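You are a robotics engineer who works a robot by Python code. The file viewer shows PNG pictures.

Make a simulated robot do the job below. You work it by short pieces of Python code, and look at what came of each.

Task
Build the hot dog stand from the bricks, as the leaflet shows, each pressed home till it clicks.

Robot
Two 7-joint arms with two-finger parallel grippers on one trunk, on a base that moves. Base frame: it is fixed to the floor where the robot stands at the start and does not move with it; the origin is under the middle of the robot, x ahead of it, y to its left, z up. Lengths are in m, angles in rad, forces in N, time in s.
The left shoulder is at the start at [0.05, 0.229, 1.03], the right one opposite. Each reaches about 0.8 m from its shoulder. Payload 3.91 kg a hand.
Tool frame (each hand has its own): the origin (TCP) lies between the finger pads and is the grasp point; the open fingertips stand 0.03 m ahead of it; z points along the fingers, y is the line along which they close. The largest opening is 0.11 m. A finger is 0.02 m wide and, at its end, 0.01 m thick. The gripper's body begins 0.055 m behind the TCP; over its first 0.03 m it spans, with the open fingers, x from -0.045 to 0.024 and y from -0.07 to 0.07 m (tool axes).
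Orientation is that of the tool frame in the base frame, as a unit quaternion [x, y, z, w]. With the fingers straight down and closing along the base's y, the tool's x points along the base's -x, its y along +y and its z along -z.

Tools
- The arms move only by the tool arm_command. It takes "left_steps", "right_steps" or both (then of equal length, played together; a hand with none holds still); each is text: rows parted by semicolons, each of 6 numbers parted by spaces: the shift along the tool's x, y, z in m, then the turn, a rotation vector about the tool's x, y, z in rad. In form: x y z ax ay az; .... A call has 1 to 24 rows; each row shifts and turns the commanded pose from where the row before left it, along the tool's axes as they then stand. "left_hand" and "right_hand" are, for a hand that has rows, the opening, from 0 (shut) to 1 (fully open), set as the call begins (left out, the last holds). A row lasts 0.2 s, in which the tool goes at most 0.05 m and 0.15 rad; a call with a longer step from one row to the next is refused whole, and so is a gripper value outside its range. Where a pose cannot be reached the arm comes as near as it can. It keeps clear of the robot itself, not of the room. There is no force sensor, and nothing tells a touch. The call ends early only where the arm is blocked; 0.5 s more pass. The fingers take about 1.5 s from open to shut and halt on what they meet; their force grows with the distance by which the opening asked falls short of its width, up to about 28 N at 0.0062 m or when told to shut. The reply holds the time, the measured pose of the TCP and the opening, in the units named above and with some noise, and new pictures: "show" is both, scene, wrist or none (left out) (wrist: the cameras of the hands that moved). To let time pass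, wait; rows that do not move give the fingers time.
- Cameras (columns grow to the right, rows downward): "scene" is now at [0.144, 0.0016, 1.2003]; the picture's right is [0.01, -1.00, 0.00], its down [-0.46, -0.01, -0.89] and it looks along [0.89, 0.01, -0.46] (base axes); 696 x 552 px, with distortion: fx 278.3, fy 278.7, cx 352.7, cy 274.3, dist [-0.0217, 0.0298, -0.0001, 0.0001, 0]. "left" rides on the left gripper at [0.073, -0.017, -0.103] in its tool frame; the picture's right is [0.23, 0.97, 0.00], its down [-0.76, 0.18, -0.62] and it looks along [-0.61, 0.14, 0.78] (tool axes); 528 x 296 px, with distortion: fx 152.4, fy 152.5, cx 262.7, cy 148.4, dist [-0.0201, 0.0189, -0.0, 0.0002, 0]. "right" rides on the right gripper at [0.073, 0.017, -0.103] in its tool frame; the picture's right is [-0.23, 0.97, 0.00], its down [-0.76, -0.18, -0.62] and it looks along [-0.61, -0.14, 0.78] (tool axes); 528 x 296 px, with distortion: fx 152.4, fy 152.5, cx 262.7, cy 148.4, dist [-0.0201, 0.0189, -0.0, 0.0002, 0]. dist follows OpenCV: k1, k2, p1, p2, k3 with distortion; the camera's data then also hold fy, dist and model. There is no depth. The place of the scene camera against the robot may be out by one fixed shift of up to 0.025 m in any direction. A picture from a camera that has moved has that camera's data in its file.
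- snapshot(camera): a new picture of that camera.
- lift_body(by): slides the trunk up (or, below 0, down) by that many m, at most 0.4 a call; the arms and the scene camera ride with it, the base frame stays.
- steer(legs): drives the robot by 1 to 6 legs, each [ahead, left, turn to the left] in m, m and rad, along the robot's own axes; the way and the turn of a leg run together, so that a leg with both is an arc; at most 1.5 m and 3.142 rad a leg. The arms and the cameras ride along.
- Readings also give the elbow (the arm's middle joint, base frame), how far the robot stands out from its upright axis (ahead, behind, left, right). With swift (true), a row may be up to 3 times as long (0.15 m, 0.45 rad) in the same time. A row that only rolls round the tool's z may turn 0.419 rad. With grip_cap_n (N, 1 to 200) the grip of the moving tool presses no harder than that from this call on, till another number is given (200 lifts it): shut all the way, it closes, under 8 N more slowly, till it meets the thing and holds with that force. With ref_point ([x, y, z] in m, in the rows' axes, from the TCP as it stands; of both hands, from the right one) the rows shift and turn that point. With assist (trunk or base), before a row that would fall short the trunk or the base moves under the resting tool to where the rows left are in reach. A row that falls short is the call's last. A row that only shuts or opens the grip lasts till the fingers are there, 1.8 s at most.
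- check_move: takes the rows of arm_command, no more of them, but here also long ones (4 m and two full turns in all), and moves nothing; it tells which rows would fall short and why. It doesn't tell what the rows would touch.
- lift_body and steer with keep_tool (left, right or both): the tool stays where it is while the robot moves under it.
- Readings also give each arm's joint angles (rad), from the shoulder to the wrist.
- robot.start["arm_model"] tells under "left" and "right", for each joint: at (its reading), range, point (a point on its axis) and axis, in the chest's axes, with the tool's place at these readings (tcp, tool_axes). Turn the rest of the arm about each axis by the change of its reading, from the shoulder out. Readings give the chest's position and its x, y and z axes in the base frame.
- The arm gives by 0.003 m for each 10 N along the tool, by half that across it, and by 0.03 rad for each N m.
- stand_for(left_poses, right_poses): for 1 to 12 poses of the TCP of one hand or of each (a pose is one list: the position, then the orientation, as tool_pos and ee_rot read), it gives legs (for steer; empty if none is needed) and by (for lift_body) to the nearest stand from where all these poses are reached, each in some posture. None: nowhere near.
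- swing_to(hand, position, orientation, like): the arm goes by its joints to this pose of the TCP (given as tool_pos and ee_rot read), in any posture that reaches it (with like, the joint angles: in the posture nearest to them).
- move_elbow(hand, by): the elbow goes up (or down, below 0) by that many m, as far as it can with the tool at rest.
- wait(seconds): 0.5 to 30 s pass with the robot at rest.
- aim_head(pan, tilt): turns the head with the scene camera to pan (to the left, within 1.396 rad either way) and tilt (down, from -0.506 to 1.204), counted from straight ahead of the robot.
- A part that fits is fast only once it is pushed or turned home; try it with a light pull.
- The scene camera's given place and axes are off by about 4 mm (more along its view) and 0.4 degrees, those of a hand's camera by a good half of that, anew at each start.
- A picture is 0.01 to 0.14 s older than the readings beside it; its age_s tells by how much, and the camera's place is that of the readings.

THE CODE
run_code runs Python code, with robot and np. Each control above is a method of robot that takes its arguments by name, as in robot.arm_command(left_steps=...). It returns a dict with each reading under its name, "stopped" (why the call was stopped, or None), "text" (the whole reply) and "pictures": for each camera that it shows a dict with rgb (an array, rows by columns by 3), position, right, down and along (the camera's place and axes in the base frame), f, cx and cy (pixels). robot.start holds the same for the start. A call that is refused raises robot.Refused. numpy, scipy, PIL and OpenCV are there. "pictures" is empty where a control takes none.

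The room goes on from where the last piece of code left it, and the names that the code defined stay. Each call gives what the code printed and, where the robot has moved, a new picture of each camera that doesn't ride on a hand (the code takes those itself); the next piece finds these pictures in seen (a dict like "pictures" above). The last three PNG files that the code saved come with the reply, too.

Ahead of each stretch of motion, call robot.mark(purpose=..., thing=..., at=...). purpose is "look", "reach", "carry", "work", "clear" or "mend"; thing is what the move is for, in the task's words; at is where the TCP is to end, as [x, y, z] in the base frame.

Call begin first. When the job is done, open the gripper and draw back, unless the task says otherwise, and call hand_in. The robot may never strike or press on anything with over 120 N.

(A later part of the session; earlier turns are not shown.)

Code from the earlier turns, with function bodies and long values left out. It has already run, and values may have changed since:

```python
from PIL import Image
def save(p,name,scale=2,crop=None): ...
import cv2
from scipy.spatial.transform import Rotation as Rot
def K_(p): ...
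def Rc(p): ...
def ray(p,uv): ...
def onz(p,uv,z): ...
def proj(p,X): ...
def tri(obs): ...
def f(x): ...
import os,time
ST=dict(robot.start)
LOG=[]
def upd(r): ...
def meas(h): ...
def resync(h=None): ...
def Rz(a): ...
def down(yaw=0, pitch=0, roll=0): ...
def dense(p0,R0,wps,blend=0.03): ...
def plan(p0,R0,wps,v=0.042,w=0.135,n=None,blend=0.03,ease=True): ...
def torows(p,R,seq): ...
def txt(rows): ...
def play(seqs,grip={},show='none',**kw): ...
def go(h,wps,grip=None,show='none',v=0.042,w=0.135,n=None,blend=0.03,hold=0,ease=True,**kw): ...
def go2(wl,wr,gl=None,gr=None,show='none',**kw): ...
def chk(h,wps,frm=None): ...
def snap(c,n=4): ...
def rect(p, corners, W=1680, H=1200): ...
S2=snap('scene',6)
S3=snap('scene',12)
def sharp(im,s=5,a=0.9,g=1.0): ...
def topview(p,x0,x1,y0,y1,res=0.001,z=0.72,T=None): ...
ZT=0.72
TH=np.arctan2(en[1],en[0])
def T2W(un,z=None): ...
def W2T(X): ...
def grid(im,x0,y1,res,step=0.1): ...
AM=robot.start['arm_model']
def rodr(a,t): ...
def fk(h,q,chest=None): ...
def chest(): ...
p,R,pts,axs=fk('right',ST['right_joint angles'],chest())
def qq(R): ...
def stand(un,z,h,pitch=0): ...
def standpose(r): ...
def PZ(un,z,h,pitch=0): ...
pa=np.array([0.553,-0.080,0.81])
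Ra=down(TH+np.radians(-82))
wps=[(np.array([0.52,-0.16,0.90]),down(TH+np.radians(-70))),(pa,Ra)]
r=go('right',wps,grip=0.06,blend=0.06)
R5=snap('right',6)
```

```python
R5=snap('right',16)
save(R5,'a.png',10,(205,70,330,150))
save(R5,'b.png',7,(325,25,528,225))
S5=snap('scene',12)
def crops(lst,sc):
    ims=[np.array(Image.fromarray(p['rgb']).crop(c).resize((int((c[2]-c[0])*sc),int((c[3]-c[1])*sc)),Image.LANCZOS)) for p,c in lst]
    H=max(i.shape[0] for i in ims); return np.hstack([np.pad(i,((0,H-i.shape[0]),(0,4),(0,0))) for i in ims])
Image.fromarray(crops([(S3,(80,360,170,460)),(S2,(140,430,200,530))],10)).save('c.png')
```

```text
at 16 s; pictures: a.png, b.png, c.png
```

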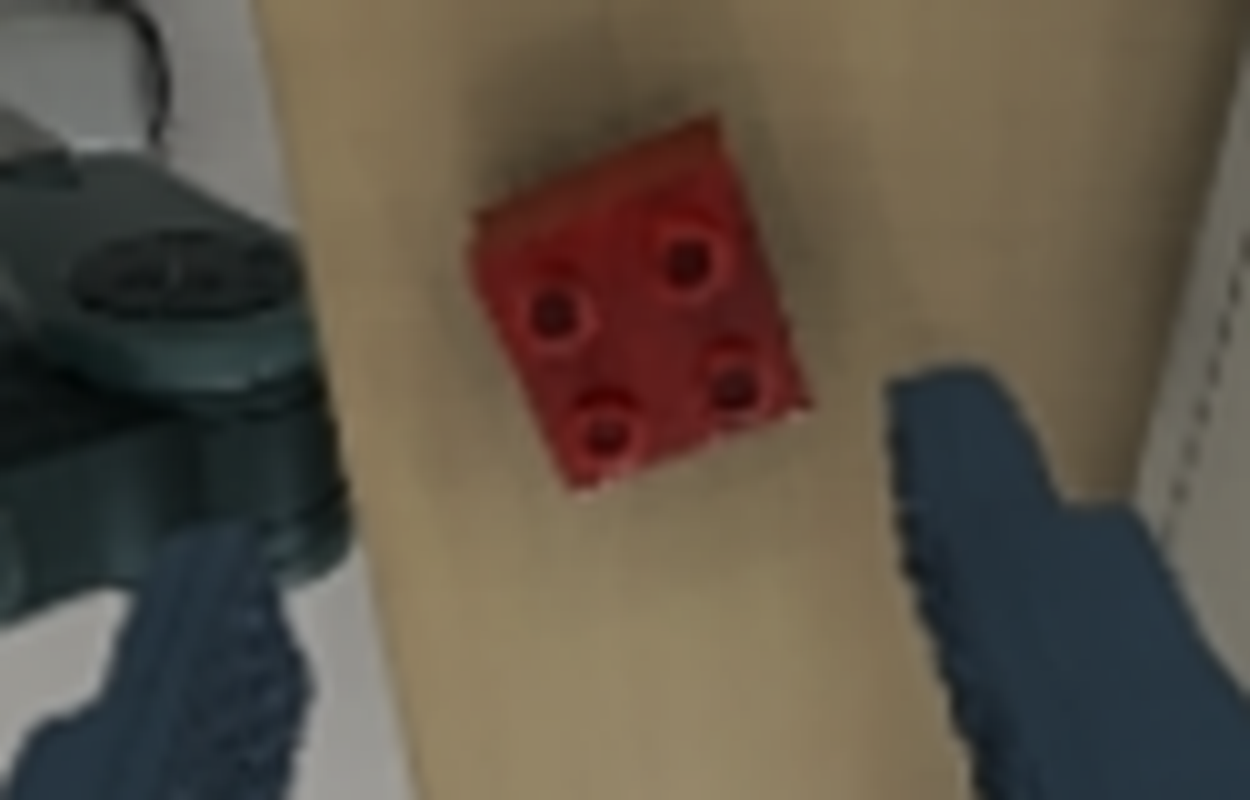

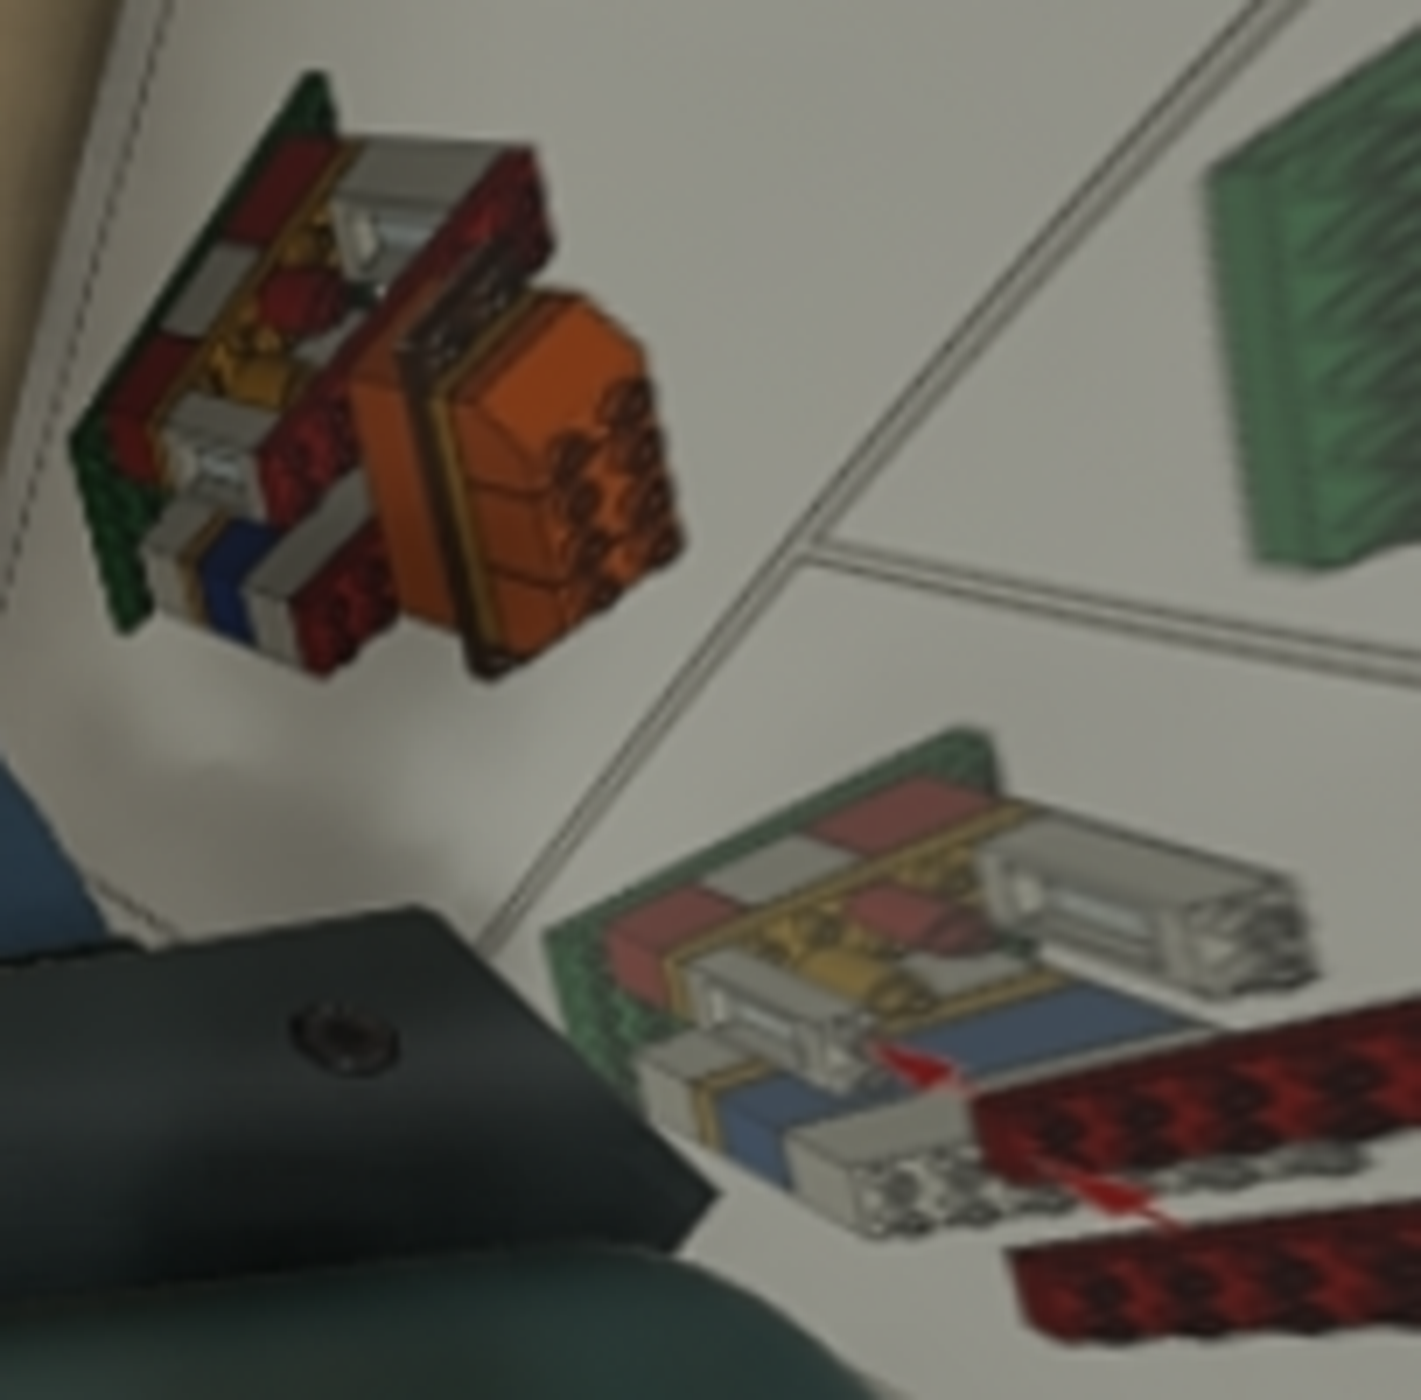

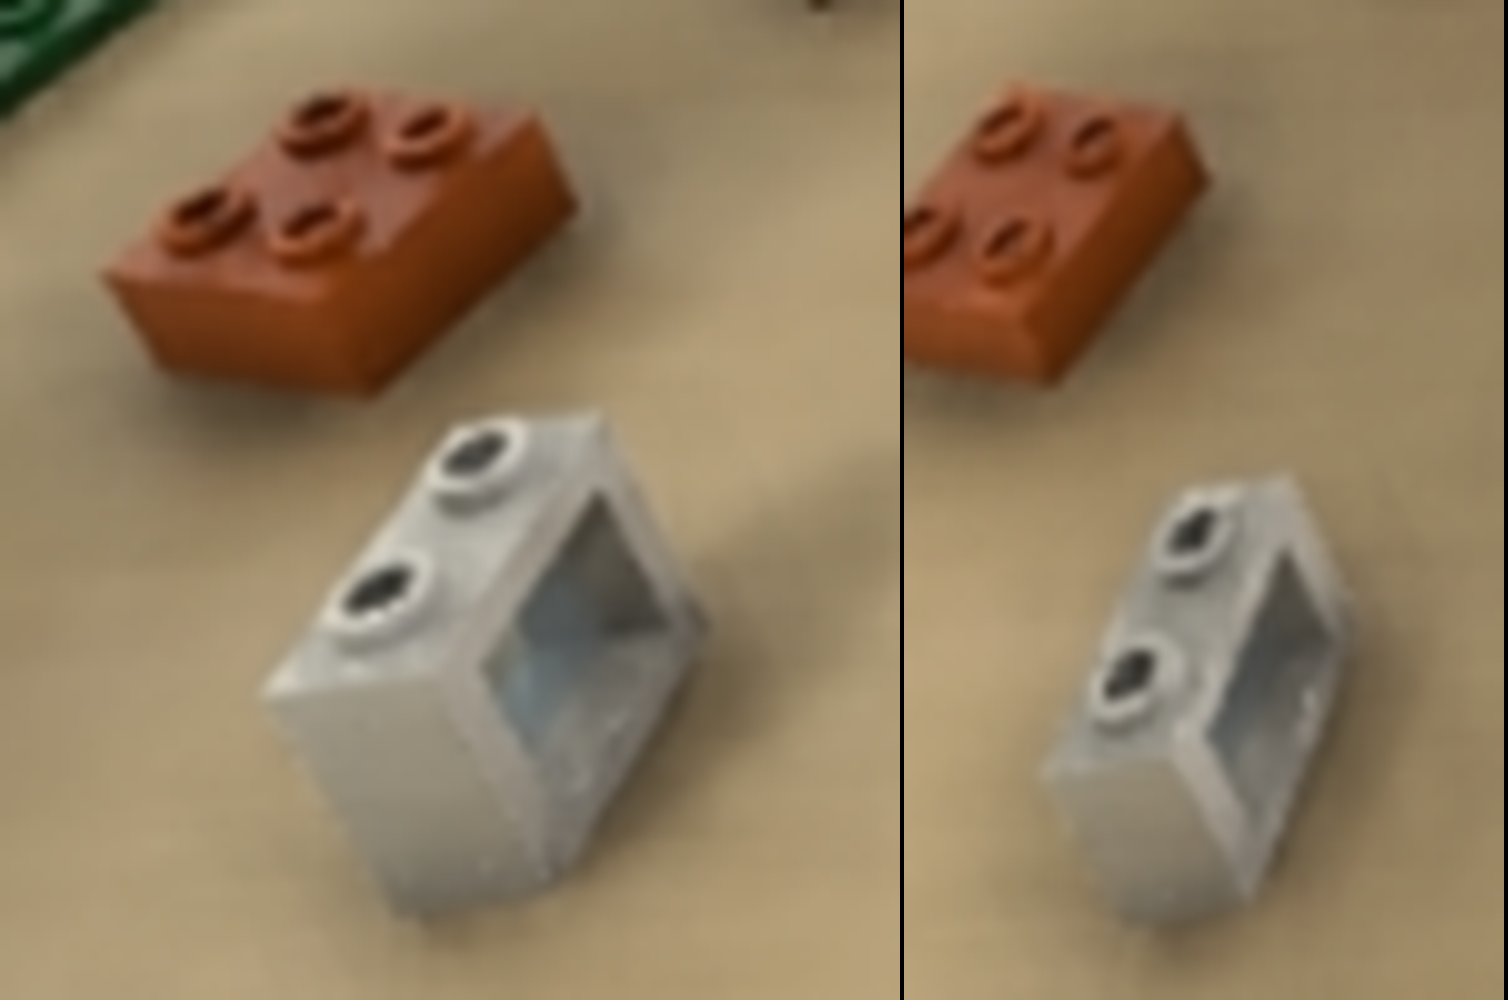

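```python
src=r'''
import numpy as np, cv2
from scipy.spatial.transform import Rotation as Rot
from scipy import sparse
G=dict(P=0.016,gap=0.0001,ro=0.0048,ri=0.003,hs=0.0034,HB=0.0192,HP=0.0064)
NC=16
def Rz(a): return Rot.from_rotvec([0,0,a]).as_matrix()
def piece(nx,ny,H,kind='box',t=(0,0,0),yaw=0,name=''):
    return dict(nx=nx,ny=ny,H=H,kind=kind,t=np.array(t,float),R=Rz(yaw),name=name)
def pdims(pc):
    if pc['kind']=='raw': return pc['hx'],pc['hy'],pc['H']
    return pc['nx']*G['P']/2-G['gap'],pc['ny']*G['P']/2-G['gap'],pc['H']
def hit(pc,o,d):
    hx,hy,H=pdims(pc);n=len(d);kind=pc['kind']
    if kind=='round':
        a=d[:,0]**2+d[:,1]**2+1e-12;b=o[0]*d[:,0]+o[1]*d[:,1];c=o[0]**2+o[1]**2-hx**2
        D=b*b-a*c;sq=np.sqrt(np.maximum(D,0));t0=(-b-sq)/a;t1=(-b+sq)/a
        ta=(H-o[2])/d[:,2];tb=(0-o[2])/d[:,2];tz0=np.minimum(ta,tb);tz1=np.maximum(ta,tb)
        tin=np.maximum(t0,tz0);ok=(D>0)&(tin<np.minimum(t1,tz1))
        X=o+d*t0[:,None];cl=np.where(tz0>t0,0,1+(np.floor((np.arctan2(X[:,1],X[:,0])+np.pi)/(np.pi/4)).astype(int)%4))
    else:
        N=[(0,0,1,H),(1,0,0,hx),(-1,0,0,hx),(0,1,0,hy),(0,-1,0,hy),(0,0,-1,0)];ids=[0,1,2,3,4,15]
        if kind=='slope':   # slopes down toward +x
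            s=(H-G.get('lip',0.0034))/hx;N.append((s,0,1,H));ids.append(12)
        N=np.array(N,np.float32);den=d@N[:,:3].T;num=N[:,3]-N[:,:3]@o.astype(np.float32)
        den[np.abs(den)<1e-9]=1e-9
        t=num/den;tn=np.where(den<0,t,-np.inf);k=tn.argmax(1);tin=tn[np.arange(n),k];tout=np.where(den>0,t,np.inf).min(1)
        ok=tin<tout;cl=np.array(ids)[k]
        if kind=='window':  # nx=1, ny=2; opening in the x faces
            X=o+d*tin[:,None];w=G.get('wf',0.004)
            ins=((cl==1)|(cl==2))&(np.abs(X[:,1])<hy-w)&(X[:,2]>G.get('wb',0.006))&(X[:,2]<H-G.get('wt',0.005))
            Y=o+d*(-o[0]/d[:,0])[:,None]
            cl=np.where(ins,np.where(Y[:,2]<G.get('wb',0.006),13,np.where(np.abs(Y[:,1])>hy-w,12,14)),cl)
    T=np.where(ok&(tin>0),tin,np.inf)
    if kind!='raw':
        P=G['P'];ro=G['ro'];ri=G['ri'];hs=G['hs']
        dz=np.minimum(d[:,2],-1e-3);ta=(H+hs-o[2])/dz;tb=(H-o[2])/dz
        M=o[:2]+d[:,:2]*((ta+tb)/2)[:,None]
        ix=np.clip(np.floor(M[:,0]/P+pc['nx']/2),0,(0 if kind=='slope' else pc['nx']-1));iy=np.clip(np.floor(M[:,1]/P+pc['ny']/2),0,pc['ny']-1)
        ox=o[0]-(ix+.5-pc['nx']/2)*P;oy=o[1]-(iy+.5-pc['ny']/2)*P
        ra=np.hypot(ox+d[:,0]*ta,oy+d[:,1]*ta);rb=np.hypot(ox+d[:,0]*tb,oy+d[:,1]*tb)
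        a=d[:,0]**2+d[:,1]**2+1e-12;b=ox*d[:,0]+oy*d[:,1];D=b*b-a*(ox*ox+oy*oy-ro*ro);t0=(-b-np.sqrt(np.maximum(D,0)))/a
        side=(ra>ro)&(D>0)&(t0>ta)&(t0<tb)
        ts=np.where(ra<=ro,ta,np.where(side,t0,np.inf));ts[(ta<0)|(d[:,2]>-1e-3)]=np.inf
        az=np.arctan2(oy+d[:,1]*t0,ox+d[:,0]*t0)
        cs=np.where(side,6+(np.floor((az+np.pi)/(np.pi/2)+.5).astype(int)%4),np.where(ra>=ri,5,np.where(rb>ri,10,11)))
        m=ts<T;T=np.where(m,ts,T);cl=np.where(m,cs,cl)
    return T,cl
def corners(pc,R,t):
    hx,hy,H=pdims(pc);H=H+(0 if pc['kind']=='raw' else G['hs'])
    c=np.array([[x,y,z] for x in(-hx,hx) for y in(-hy,hy) for z in(0,H)])
    return (c@pc['R'].T+pc['t'])@R.T+t
def projc(p,c):
    z=np.maximum(c[:,2],1e-3);x=np.clip(c[:,0]/z,-2.5,2.5);y=np.clip(c[:,1]/z,-2.5,2.5)
    k1,k2,p1,p2,k3=p['dist'];r2=x*x+y*y;s=1+k1*r2+k2*r2*r2
    return np.c_[p['f']*(x*s+2*p1*x*y+p2*(r2+2*x*x))+p['cx'],p['fy']*(y*s+p1*(r2+2*y*y)+2*p2*x*y)+p['cy']]
def camR(p):
    U,_,V=np.linalg.svd(np.stack([p['right'],p['down'],p['along']],1));return U@V
_RC={}
def camrays(p,ss):
    key=(p['f'],p['cx'],ss)
    if key not in _RC:
        H,W=p['rgb'].shape[:2]
        u=(np.arange(W*ss)+.5)/ss-.5;v=(np.arange(H*ss)+.5)/ss-.5
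        xd,yd=np.meshgrid((u-p['cx'])/p['f'],(v-p['cy'])/p['fy']);x=xd.copy();y=yd.copy();k1,k2,p1,p2,k3=p['dist']
        rd=np.hypot(xd,yd)+1e-12;rr=np.linspace(0,2.5,5000);r=np.interp(rd,rr*(1+k1*rr**2+k2*rr**4),rr);x=xd*r/rd;y=yd*r/rd;r2=r*r
        x=x-(2*p1*x*y+p2*(r2+2*x*x));y=y-(p1*(r2+2*y*y)+2*p2*x*y)
        _RC[key]=np.stack([x,y,np.ones_like(x)],-1).astype(np.float32)
    return _RC[key]
def render(p,groups,roi,ss):
    x0,y0,x1,y1=roi;D=camrays(p,ss)[y0*ss:y1*ss,x0*ss:x1*ss];Rc=camR(p);o=np.asarray(p['position'])
    Z=np.full(D.shape[:2],np.inf,np.float32);L=np.zeros(D.shape[:2],np.int32);GI=np.full(D.shape[:2],-1,np.int32);k=0
    for gi,g in enumerate(groups):
        for pc in g['pcs']:
            k+=1;cc=(corners(pc,g['R'],g['t'])-o)@Rc
            if cc[:,2].max()<0.01: continue
            uv=projc(p,cc);a=np.maximum(np.floor((uv.min(0)-2-[x0,y0])*ss).astype(int),0);b=np.minimum(np.ceil((uv.max(0)+3-[x0,y0])*ss).astype(int),D.shape[1::-1])
            if (b<=a).any(): continue
            Rw=g['R']@pc['R'];tw=g['R']@pc['t']+g['t'];sl=(slice(a[1],b[1]),slice(a[0],b[0]))
            d=D[sl].reshape(-1,3)@(Rc.T@Rw).astype(np.float32)
            T,cl=hit(pc,(Rw.T@(o-tw)).astype(np.float32),d);T=T.reshape(Z[sl].shape);cl=cl.reshape(T.shape);m=T<Z[sl]
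            Z[sl][m]=T[m];L[sl][m]=k*NC+cl[m];GI[sl][m]=gi
    return Z,L,GI,D
def getroi(p,groups,pad=7):
    Rc=camR(p);uv=np.vstack([projc(p,(corners(pc,g['R'],g['t'])-p['position'])@Rc) for g in groups if g.get('dof') for pc in g['pcs']])
    H,W=p['rgb'].shape[:2];a=np.maximum(np.floor(uv.min(0)-pad),0).astype(int);b=np.minimum(np.ceil(uv.max(0)+pad),[W,H]).astype(int)
    return a[0],a[1],b[0],b[1]
def dofvec(g,c):
    A=g.get('axes',np.eye(3))
    if c in 'xyz': return A[:,'xyz'.index(c)],np.zeros(3)
    return np.zeros(3),A[:,'abc'.index(c)]
def fit(p,groups,mask=None,sig=0.7,sched=(2.0,1.2,0.6,0,0,0),ss=4,hp=4.0,pad=7,roi=None):
    """groups: dict(pcs,R,t,dof='xyc' subset of xyzabc, occ=True for masked occluders); updates R,t in place"""
    roi=roi or getroi(p,groups,pad);x0,y0,x1,y1=roi;h,w=y1-y0,x1-x0
    img=p['rgb'][y0:y1,x0:x1].astype(np.float32);Rc=camR(p);o=np.asarray(p['position'])
    base=np.ones((h,w),bool) if mask is None else mask[y0:y1,x0:x1].copy()
    def ds(a): return cv2.resize(a,(w,h),interpolation=cv2.INTER_AREA).reshape(h,w,-1)
    def gb(a,s):
        if s<=0: return a
        return np.concatenate([cv2.GaussianBlur(np.ascontiguousarray(a[...,i:i+256]),(0,0),s,borderType=cv2.BORDER_REPLICATE).reshape(h,w,-1) for i in range(0,a.shape[2],256)],2)
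    pix=((np.arange(h*ss)//ss)[:,None]*w+(np.arange(w*ss)//ss)[None]).ravel()
    wr=np.ones((h,w),np.float32);cov=None
    for it,ex in enumerate(list(sched)+[None]):
        last=ex is None;ex=ex or 0
        Z,L,GI,D=render(p,groups,roi,ss)
        occ=np.isin(GI,[i for i,g in enumerate(groups) if g.get('occ')]);act=np.isin(GI,[i for i,g in enumerate(groups) if g.get('dof')])
        m=base&(cv2.dilate((ds(occ.astype(np.float32))[...,0]>0).astype(np.uint8),np.ones((3,3)))==0)
        rad=int(3+2*ex);m&=cv2.dilate((ds(act.astype(np.float32))[...,0]>0).astype(np.uint8),cv2.getStructuringElement(cv2.MORPH_ELLIPSE,(2*rad+1,)*2))>0
        mf=m.astype(np.float32)[...,None]
        cnt=np.bincount(L.ravel());ids=np.nonzero(cnt)[0];lut=np.zeros(len(cnt),int);lut[ids]=np.arange(len(ids));Li=lut[L]
        A=np.bincount(pix*len(ids)+Li.ravel(),minlength=h*w*len(ids)).reshape(h,w,-1).astype(np.float32)/ss**2
        n1=gb(mf,ex)+1e-6;n2=gb(mf,hp+ex)+1e-6
        def F(a): return (gb(a*mf,ex)/n1-0.85*gb(a*mf,hp+ex)/n2)[m]
        Ab=gb(A,sig);Af=F(Ab);y=F(img);wv=wr[m]
        mu=(Ab[m].T@img[m]+0.01*img[m].mean(0))/(Ab[m].sum(0)[:,None]+0.01);lam=0.05+0.3*ex
        for _ in range(2):
            Aw=Af*wv[:,None];Hc=Aw.T@Af+lam*np.eye(len(ids));col=np.linalg.solve(Hc,Aw.T@y+lam*mu);res=y-Af@col
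            e=np.linalg.norm(res,axis=1);s=max(np.median(e)*2.5,3);wv=(1/(1+(e/s)**2)).astype(np.float32)
        wr[m]=wv
        if last: break
        I=col[Li].astype(np.float32)
        Zp=np.where(np.isfinite(Z),Z,9).astype(np.float32);Zb=Zp.copy();Gb=GI.copy()
        for dy,dx in((0,1),(0,-1),(1,0),(-1,0)):
            Zs=np.roll(Zp,(dy,dx),(0,1));k=Zs<Zb-0.002;Zb[k]=Zs[k];Gb[k]=np.roll(GI,(dy,dx),(0,1))[k]
        gy,gx=np.gradient(I,axis=(0,1));edge=(np.abs(gx).sum(2)+np.abs(gy).sum(2))>0
        J=[];names=[]
        for gi,g in enumerate(groups):
            if not g.get('dof'): continue
            k=edge&(Gb==gi);Xc=D[k].astype(float)*Zb[k][:,None];Xw=Xc@Rc.T+o;uv0=projc(p,Xc);pk=pix[k.ravel()]
            for c in g['dof']:
                v,om=dofvec(g,c);dX=(v+np.cross(om,Xw-g['t']))*1e-5;fl=(projc(p,Xc+dX@Rc)-uv0)/1e-5*ss
                dI=-(gx[k]*fl[:,:1]+gy[k]*fl[:,1:])
                Jd=np.stack([np.bincount(pk,dI[:,ch],minlength=h*w) for ch in range(3)],-1).reshape(h,w,3).astype(np.float32)/ss**2
                J.append(F(gb(Jd,sig)));names.append((gi,c))
        Aw=Af*wv[:,None];Hc=Aw.T@Af+lam*np.eye(len(ids))
        J=np.array([j-Af@np.linalg.solve(Hc,Aw.T@j) for j in J]).reshape(len(J),-1);W3=np.repeat(wv,3)
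        Hs=(J*W3)@J.T;s2=(W3*res.ravel()**2).sum()/W3.sum()
        Hs=Hs+np.diag([s2*10/(0.004 if c in 'xyz' else 0.15)**2 for _,c in names])
        dx=np.linalg.solve(Hs,(J*W3)@res.ravel());cov=np.linalg.inv(Hs)*s2*10
        for (gi,c),x in zip(names,dx):
            g=groups[gi];v,om=dofvec(g,c);g['t']=g['t']+v*x;g['R']=Rot.from_rotvec(om*x).as_matrix()@g['R']
    return dict(roi=roi,L=L,GI=GI,ss=ss,m=m,syn=(Ab@col),rms=float(np.sqrt((res**2).mean())),cost=float(np.log1p((e/8)**2).mean()),
        sd={n:round(float(s*1e3),2) for n,s in zip(names,np.sqrt(np.diag(cov)))} if cov is not None else None,step=np.round(dx*1e3,2) if cov is not None else None,names=names if cov is not None else None,cov=cov)
def overlay(p,groups,roi=None,sc=8,pad=10,gain=1.3,both=True):
    roi=roi or getroi(p,groups,pad);x0,y0,x1,y1=roi
    im=cv2.resize(p['rgb'][y0:y1,x0:x1],None,fx=sc,fy=sc,interpolation=cv2.INTER_CUBIC);im=(255*np.clip(im/255.*gain,0,1)**0.85).astype(np.uint8)
    ss=4;Z,L,GI,D=render(p,groups,roi,ss);c=L%NC;L2=np.where((c>=6)&(c<=9),L-c+6,np.where(c==11,L-1,L))
    sz=im.shape[1::-1];L2=cv2.resize(L2,sz,interpolation=cv2.INTER_NEAREST_EXACT);GI=cv2.resize(GI,sz,interpolation=cv2.INTER_NEAREST_EXACT)
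    e=(L2!=np.roll(L2,1,0))|(L2!=np.roll(L2,1,1));o=im.copy()
    cols=np.array([[0,255,255],[255,0,255],[255,255,0],[0,255,0],[255,255,255]]);o[e]=(0.35*o[e]+0.65*cols[GI[e]%5]).astype(np.uint8)
    return np.hstack([im,o]) if both else o
'''
open('vis.py','w').write(src)
import sys,importlib; sys.path.insert(0,os.getcwd())
import vis; importlib.reload(vis)
from vis import piece,G,fit,overlay
def yawof(R): return np.arctan2(R[1,0],R[0,0])
def grp(pcs,t,yaw=0,dof='xyc',**k): return dict(pcs=pcs if isinstance(pcs,list) else [pcs],t=np.array(t,float),R=Rz(yaw),dof=dof,**k)
c=onz(R5,[(260,101),(273.5,95.5),(278,108.5),(265,113)],0.742);print(c,np.linalg.norm(c-np.roll(c,1,0),axis=1))
g=grp(piece(2,2,0.0192),[*c.mean(0)[:2],0.72],np.arctan2(*(c[0]-c[1])[[1,0]]))
t0=time.time()
for dof in ['xyc','xyzc']:
    g['dof']=dof;f=fit(R5,[g]);print(g['t'],yawof(g['R']),f['rms'],f['sd'],f['step'],time.time()-t0)
Image.fromarray(overlay(R5,[g],sc=12)).save('a.png')
```

```text
[[ 0.5506 -0.0706  0.742 ]
 [ 0.5669 -0.0691  0.742 ]
 [ 0.5681 -0.0856  0.742 ]
 [ 0.5518 -0.0866  0.742 ]] [0.016  0.0164 0.0165 0.0164]
[ 0.5593 -0.0773  0.72  ] -3.058889569677394 6.162076597855549 {(0, 'x'): 0.07, (0, 'y'): 0.07, (0, 'c'): 4.83} [-0.01 -0.04  0.02] 1.6069419384002686
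[ 0.5593 -0.0772  0.7202] -3.05891156561192 6.166309757329788 {(0, 'x'): 0.1, (0, 'y'): 0.25, (0, 'z'): 0.61, (0, 'c'): 4.87} [-0.03 -0.2  -0.3   1.29] 1.7379426956176758
at 16 s; pictures: a.png
```

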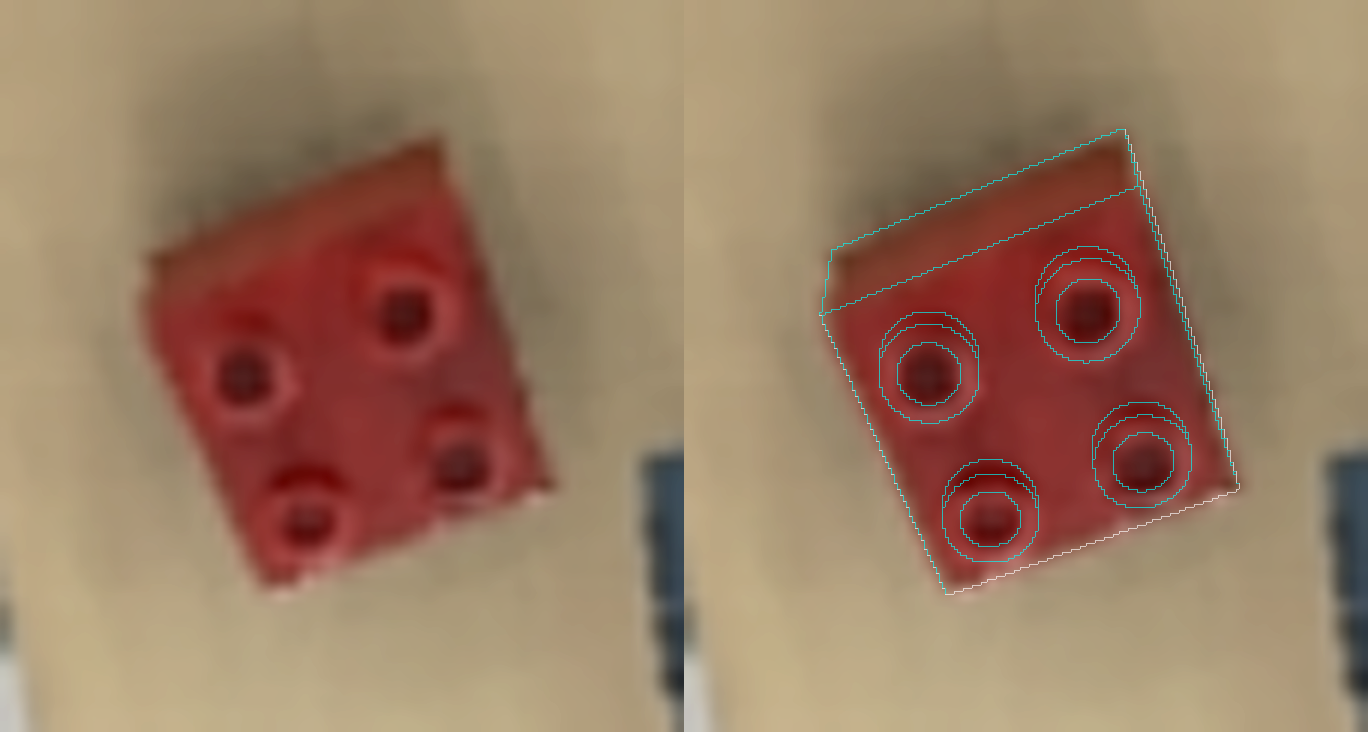

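```python
src=open('vis.py').read()
src=src.replace("img=p['rgb'][y0:y1,x0:x1].astype(np.float32);Rc","img=p['rgb'][y0:y1,x0:x1].astype(np.float32)@YCC.T;Rc")
src=src.replace("NC=16","NC=16\nYCC=np.array([[.299,.587,.114],[-.169,-.331,.5],[.5,-.419,-.081]],np.float32)*np.array([[1.5],[1.5],[1.5]],np.float32)\nCH=dict(s=1.0)")
src=src.replace("""        Ab=gb(A,sig);Af=F(Ab);y=F(img);wv=wr[m]
""","""        Ab=gb(A,sig);Af=F(Ab);sgc=np.hypot(sig,CH['s']);Ac=F(gb(A,sgc));As=[Af,Ac,Ac];y=F(img);wv=wr[m]
""")
src=src.replace("""            Aw=Af*wv[:,None];Hc=Aw.T@Af+lam*np.eye(len(ids));col=np.linalg.solve(Hc,Aw.T@y+lam*mu);res=y-Af@col
""","""            col=np.stack([np.linalg.solve((B*wv[:,None]).T@B+lam*np.eye(len(ids)),B.T@(wv*y[:,c])+lam*mu[:,c]) for c,B in enumerate(As)],1);res=y-np.stack([B@col[:,c] for c,B in enumerate(As)],1)
""")
src=src.replace("J.append(F(gb(Jd,sig)))","J.append(F(np.concatenate([gb(Jd[...,:1],sig),gb(Jd[...,1:],sgc)],2)))")
src=src.replace("""        Aw=Af*wv[:,None];Hc=Aw.T@Af+lam*np.eye(len(ids))
        J=np.array([j-Af@np.linalg.solve(Hc,Aw.T@j) for j in J]).reshape(len(J),-1);W3""","""        J=np.array(J)
        for c,B in enumerate(As):
            Bw=B*wv[:,None];J[:,:,c]-=(B@np.linalg.solve(Bw.T@B+lam*np.eye(len(ids)),Bw.T@J[:,:,c].T)).T
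        J=J.reshape(len(J),-1);W3""")
open('vis.py','w').write(src);importlib.reload(vis);from vis import piece,G,fit,overlay
for s in [0,0.5,1.0,1.5]:
    vis.CH['s']=s
    print(s,[round(fit(R5,[g],sig=sg,sched=(0,0))['cost'],3) for sg in (0.3,0.5,0.7,0.9)])
def from2(p,a,b,z,nx,ny,H,kind='box'):
    # a,b: pixels of diagonal top corners (-x,-y) and (+x,+y)
    A,B=onz(p,[a,b],z+H);c=(A+B)/2;c[2]=z;d=B-A
    return grp(piece(nx,ny,H,kind),c,np.arctan2(d[1],d[0])-np.arctan2(ny,nx))
save(S5,'a.png',6,(0,300,240,552))
```

```text
Traceback (most recent call last):
  File "code17", line 17, in <module>
    open('vis.py','w').write(src);importlib.reload(vis);from vis import piece,G,fit,overlay
                                  ~~~~~~~~~~~~~~~~^^^^^
ImportError: module vis not in sys.modules
at 16 s; pictures: none, as the robot has not moved
```

```python
import types
def loadvis():
    global vis,piece,G,fit,overlay
    vis=types.ModuleType('vis');exec(open('vis.py').read(),vis.__dict__);piece,G,fit,overlay=vis.piece,vis.G,vis.fit,vis.overlay
loadvis()
for s in [0,0.5,1.0,1.5]:
    vis.CH['s']=s
    print(s,[round(fit(R5,[g],sig=sg,sched=(0,0))['cost'],3) for sg in (0.3,0.5,0.7,0.9)])
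def from2(p,a,b,z,nx,ny,H,kind='box'):
    # a,b: pixels of diagonal top corners (-x,-y) and (+x,+y)
    A,B=onz(p,[a,b],z+H);c=(A+B)/2;c[2]=z;d=B-A
    return grp(piece(nx,ny,H,kind),c,np.arctan2(d[1],d[0])-np.arctan2(ny,nx))
save(S5,'a.png',5,(0,300,240,552))
```

```text
0 [0.743, 0.665, 0.632, 0.646]
0.5 [0.702, 0.638, 0.619, 0.637]
1.0 [0.677, 0.619, 0.608, 0.637]
1.5 [0.678, 0.626, 0.619, 0.648]
at 16 s; pictures: a.png
```

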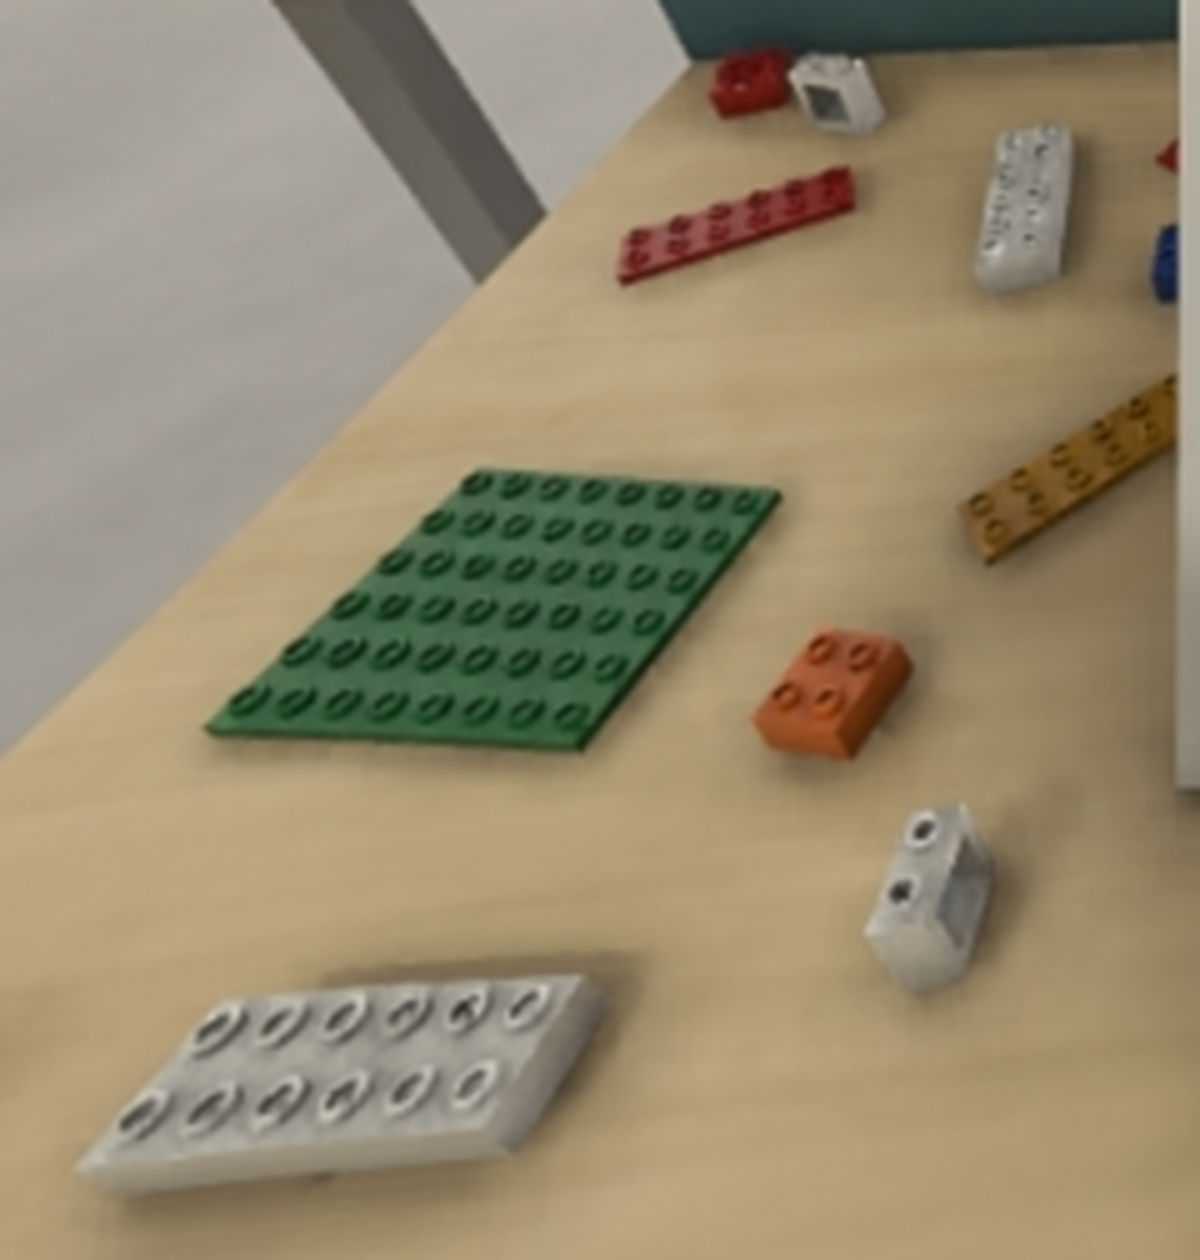

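```python
vis.CH['s']=1.0
def px5(x,y): return (x/5-.4,y/5+300-.4)
gp=from2(S5,px5(205,728),px5(782,490),0.72,8,6,0.0064)
gw=from2(S5,px5(76,1168),px5(585,974),0.72,6,2,0.0192)
go_=from2(S5,px5(752,714),px5(900,638),0.72,2,2,0.0192)
gwin=from2(S5,px5(865,930),px5(968,805),0.72,1,2,0.0384,'window')
gr1=from2(S5,px5(620,278),px5(815,165),0.72,6,2,0.0064)
import copy
for nm,q in dict(plate=gp,white=gw,orange=go_,win=gwin).items():
    f=fit(S5,[q],sig=0.5);q['dof']='xyzc';f=fit(S5,[q],sig=0.5,sched=(1,0.5,0,0,0,0));print(nm,q['t'],yawof(q['R']),f['cost'],f['sd'])
def scan(p,q,key,vals,sig=0.5,others=[]):
    out=[]
    for v in vals:
        h=copy.deepcopy(q)
        if key=='H': h['pcs'][0]['H']=v
        else: old=G.get(key);G[key]=v
        f=fit(p,[h]+others,sig=sig,sched=(0,0,0));out.append((round(v*1e3,1),round(f['cost'],3)))
        if key!='H': G[key]=old
    print(key,out)
scan(S5,gp,'H',[0.003,0.004,0.005,0.0064,0.008,0.0096])
scan(S5,gp,'hs',[0.002,0.0025,0.003,0.0035,0.004,0.0045])
scan(S5,gw,'hs',[0.002,0.0025,0.003,0.0035,0.004,0.0045])
scan(S5,gw,'H',[0.016,0.018,0.0192,0.02,0.022])
scan(S5,gw,'ro',[0.0042,0.0045,0.0048,0.0051]);scan(S5,gw,'ri',[0.0024,0.0027,0.003,0.0033,0.0036])
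o3=from2(S3,(90,387),(133.5,371),0.72,2,2,0.0192);w3=from2(S3,(106,429),(139.7,401),0.72,1,2,0.0384,'window')
for q in(o3,w3):
    fit(S3,[q],sig=0.5);q['dof']='xyzc';f=fit(S3,[q],sig=0.5,sched=(1,0.5,0,0,0,0));print(q['t'],yawof(q['R']))
scan(S3,o3,'H',[0.016,0.018,0.0192,0.02,0.022]);scan(S3,w3,'H',[0.034,0.036,0.0384,0.04,0.042])
for q in(o3,w3): scan(S3,q,'hs',[0.002,0.0025,0.003,0.0035,0.004,0.0045])
Image.fromarray(overlay(S5,[gp,gw,go_,gwin],sc=6,both=False)).save('a.png')
Image.fromarray(overlay(S3,[o3,w3],sc=8)).save('b.png')
```

```text
plate [0.8332 0.3235 0.7257] -1.9445003028628451 0.7143468834097271 {(0, 'x'): 0.16, (0, 'y'): 0.14, (0, 'z'): 0.2, (0, 'c'): 0.46}
white [0.6797 0.2896 0.7285] -1.8648427338724813 1.0936460824737164 {(0, 'x'): 0.24, (0, 'y'): 0.29, (0, 'z'): 0.42, (0, 'c'): 0.85}
orange [0.7579 0.2017 0.7218] -2.0046956356807746 0.8806157630671422 {(0, 'x'): 1.08, (0, 'y'): 0.74, (0, 'z'): 1.56, (0, 'c'): 6.48}
win [0.6727 0.1487 0.7244] -1.7363037402433006 1.0213725366234536 {(0, 'x'): 1.32, (0, 'y'): 0.95, (0, 'z'): 2.38, (0, 'c'): 8.78}
H [(3.0, 0.993), (4.0, 0.949), (5.0, 0.802), (6.4, 0.713), (8.0, 0.74), (9.6, 0.946)]
hs [(2.0, 0.808), (2.5, 0.769), (3.0, 0.739), (3.5, 0.708), (4.0, 0.69), (4.5, 0.685)]
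hs [(2.0, 1.173), (2.5, 1.144), (3.0, 1.116), (3.5, 1.09), (4.0, 1.072), (4.5, 1.066)]
H [(16.0, 1.314), (18.0, 1.082), (19.2, 1.094), (20.0, 1.109), (22.0, 1.466)]
ro [(4.2, 1.187), (4.5, 1.13), (4.8, 1.094), (5.1, 1.08)]
ri [(2.4, 1.137), (2.7, 1.105), (3.0, 1.094), (3.3, 1.114), (3.6, 1.15)]
[0.7584 0.201  0.7225] -2.0095489625625467
[0.6695 0.1452 0.7277] -1.7109465705378348
H [(16.0, 1.335), (18.0, 1.122), (19.2, 1.031), (20.0, 1.019), (22.0, 1.236)]
H [(34.0, 1.243), (36.0, 1.102), (38.4, 1.025), (40.0, 1.079), (42.0, 1.272)]
hs [(2.0, 1.112), (2.5, 1.088), (3.0, 1.056), (3.5, 1.022), (4.0, 0.991), (4.5, 0.974)]
hs [(2.0, 1.09), (2.5, 1.08), (3.0, 1.049), (3.5, 1.014), (4.0, 0.99), (4.5, 0.981)]
at 16 s; pictures: a.png, b.png
```

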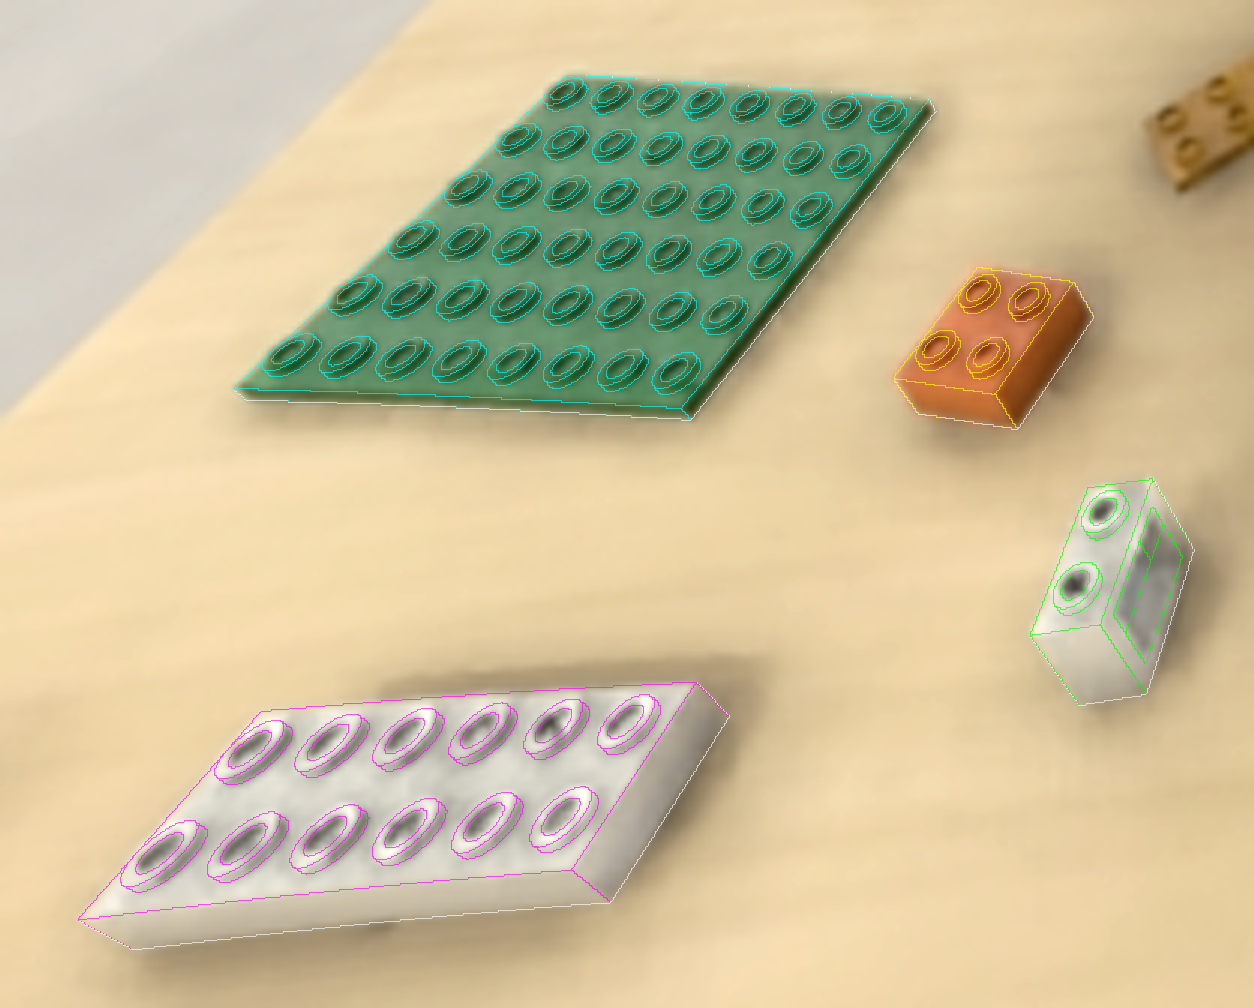

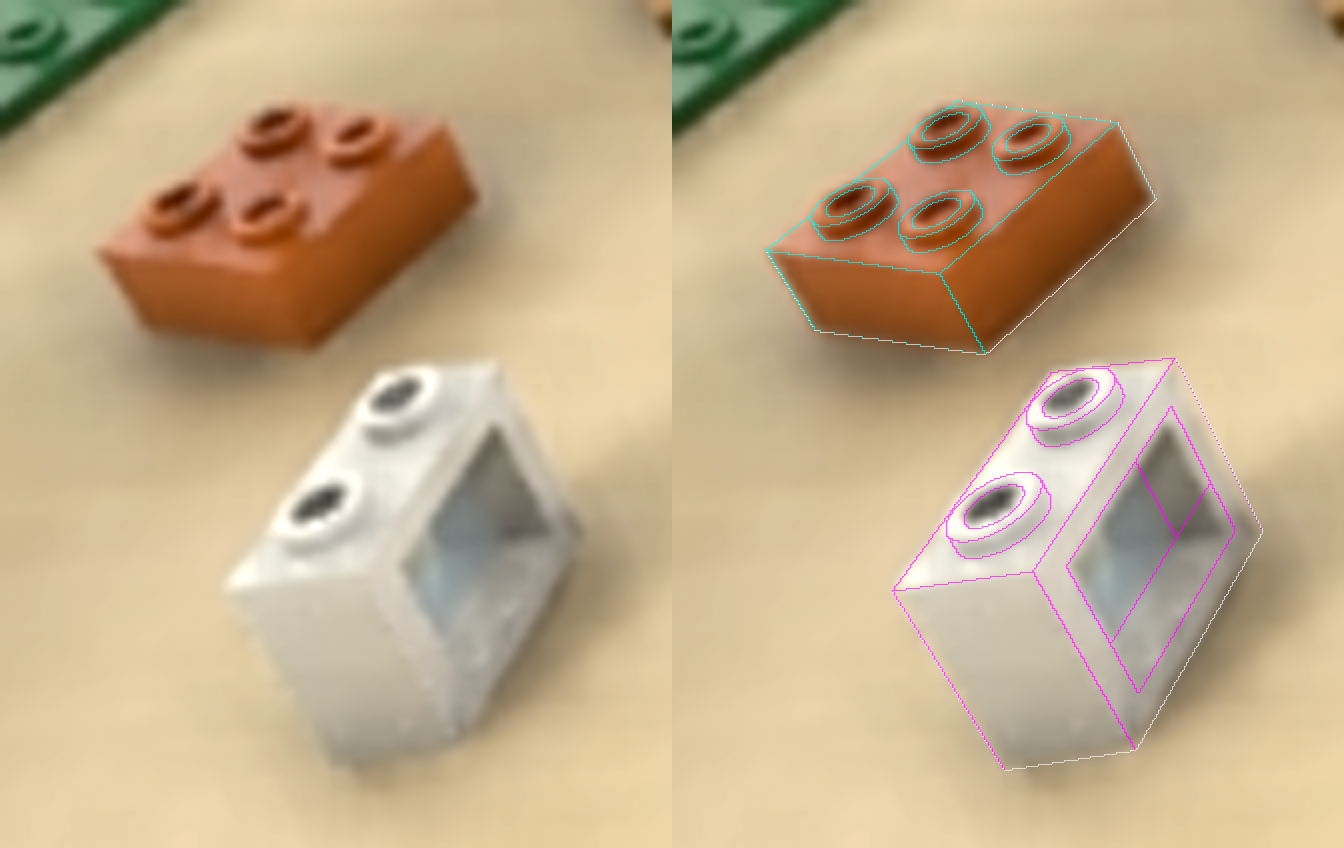

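```python
G.update(hs=0.0045,ro=0.0048,ri=0.003,wt=0.0064,wb=0.0064)
HB,HP=0.0192,0.0064
MASK=np.ones((296,528),np.uint8)
cv2.fillPoly(MASK,[np.array([(60,296),(108,236),(143,189),(386,151),(431,194),(528,275),(528,296)])],0);MASK=MASK>0
# nominal mount from the readings
def toolpose(p,h='right'): return np.array(p['st'][h+'_tool_pos']),Rot.from_quat(p['st'][h+'_ee_rot']).as_matrix()
ms=[(toolpose(p)[1].T@(p['position']-toolpose(p)[0]),toolpose(p)[1].T@vis.camR(p)) for p in LOG if p['cam']=='right']
print(np.array([m[0] for m in ms]));print(np.array([Rot.from_matrix(m[1]).as_rotvec() for m in ms]))
MT=np.mean([m[0] for m in ms],0);MR=Rot.from_matrix([m[1] for m in ms]).mean().as_matrix()
def tool_of(p):
    if 'tool' in p: return p['tool']
    R=vis.camR(p)@MR.T; return p['position']-R@MT,R
def fingers(p):
    t,R=tool_of(p);o=p['st']['right_opening'];pcs=[]
    for s in(1,-1):
        pcs.append(dict(kind='raw',hx=0.0102,hy=0.0052,H=0.025,t=np.array([0,s*(o/2+0.005),0.005]),R=np.eye(3)))
        pcs.append(dict(kind='raw',hx=0.0125,hy=0.009,H=0.066,t=np.array([0,s*(o/2+0.009),-0.055]),R=np.eye(3)))
    return dict(pcs=pcs,t=t,R=R,dof='',occ=True)
g=grp(piece(2,2,HB),[0.5593,-0.0773,0.72],0.0827);f=fit(R5,[g,fingers(R5)],MASK);print(g['t'],yawof(g['R']))
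yaw=yawof(g['R'])-np.pi/2;pg=np.r_[g['t'][:2],ZT+0.0375]
robot.mark(purpose='reach',thing='red 2x2 brick',at=pg.tolist())
go('right',[(pg+[0,0,0.022],down(yaw)),(pg,down(yaw))],v=0.02,blend=0.012)
R6=snap('right',8)
g2=copy.deepcopy(g);f=fit(R6,[g2,fingers(R6)],MASK);print(g2['t'],yawof(g2['R']),f['cost'])
g3=copy.deepcopy(g2);g3['dof']='xyzc';f=fit(R6,[g3,fingers(R6)],MASK);print(g3['t'],yawof(g3['R']),f['cost'])
Image.fromarray(overlay(R6,[g2,fingers(R6)],roi=(180,80,350,200),sc=8,both=False)).save('a.png')
```

```text
[[ 0.0722  0.0158 -0.1036]
 [ 0.0747  0.0173 -0.1016]
 [ 0.0715  0.0162 -0.1041]
 [ 0.073   0.0156 -0.1032]
 [ 0.0739  0.0164 -0.1034]
 [ 0.0739  0.0164 -0.1034]]
[[-0.4754 -0.601   1.7276]
 [-0.4779 -0.601   1.7215]
 [-0.4774 -0.6015  1.7226]
 [-0.4767 -0.6029  1.7208]
 [-0.4778 -0.6058  1.7254]
 [-0.4778 -0.6058  1.7254]]
[ 0.5593 -0.0772  0.72  ] 0.08333194608880853
right at [ 0.5585 -0.0767  0.7569] err mm [-0.8  0.5 -0.6] rot mrad [-1.  1. -3.] open 0.0596 t 17.5
[ 0.5613 -0.0777  0.72  ] 0.08328077391809058 0.7039361346967782
[ 0.5612 -0.0779  0.7196] 0.08295693096658445 0.7013215294922769
at 17 s; pictures: scene, a.png
```

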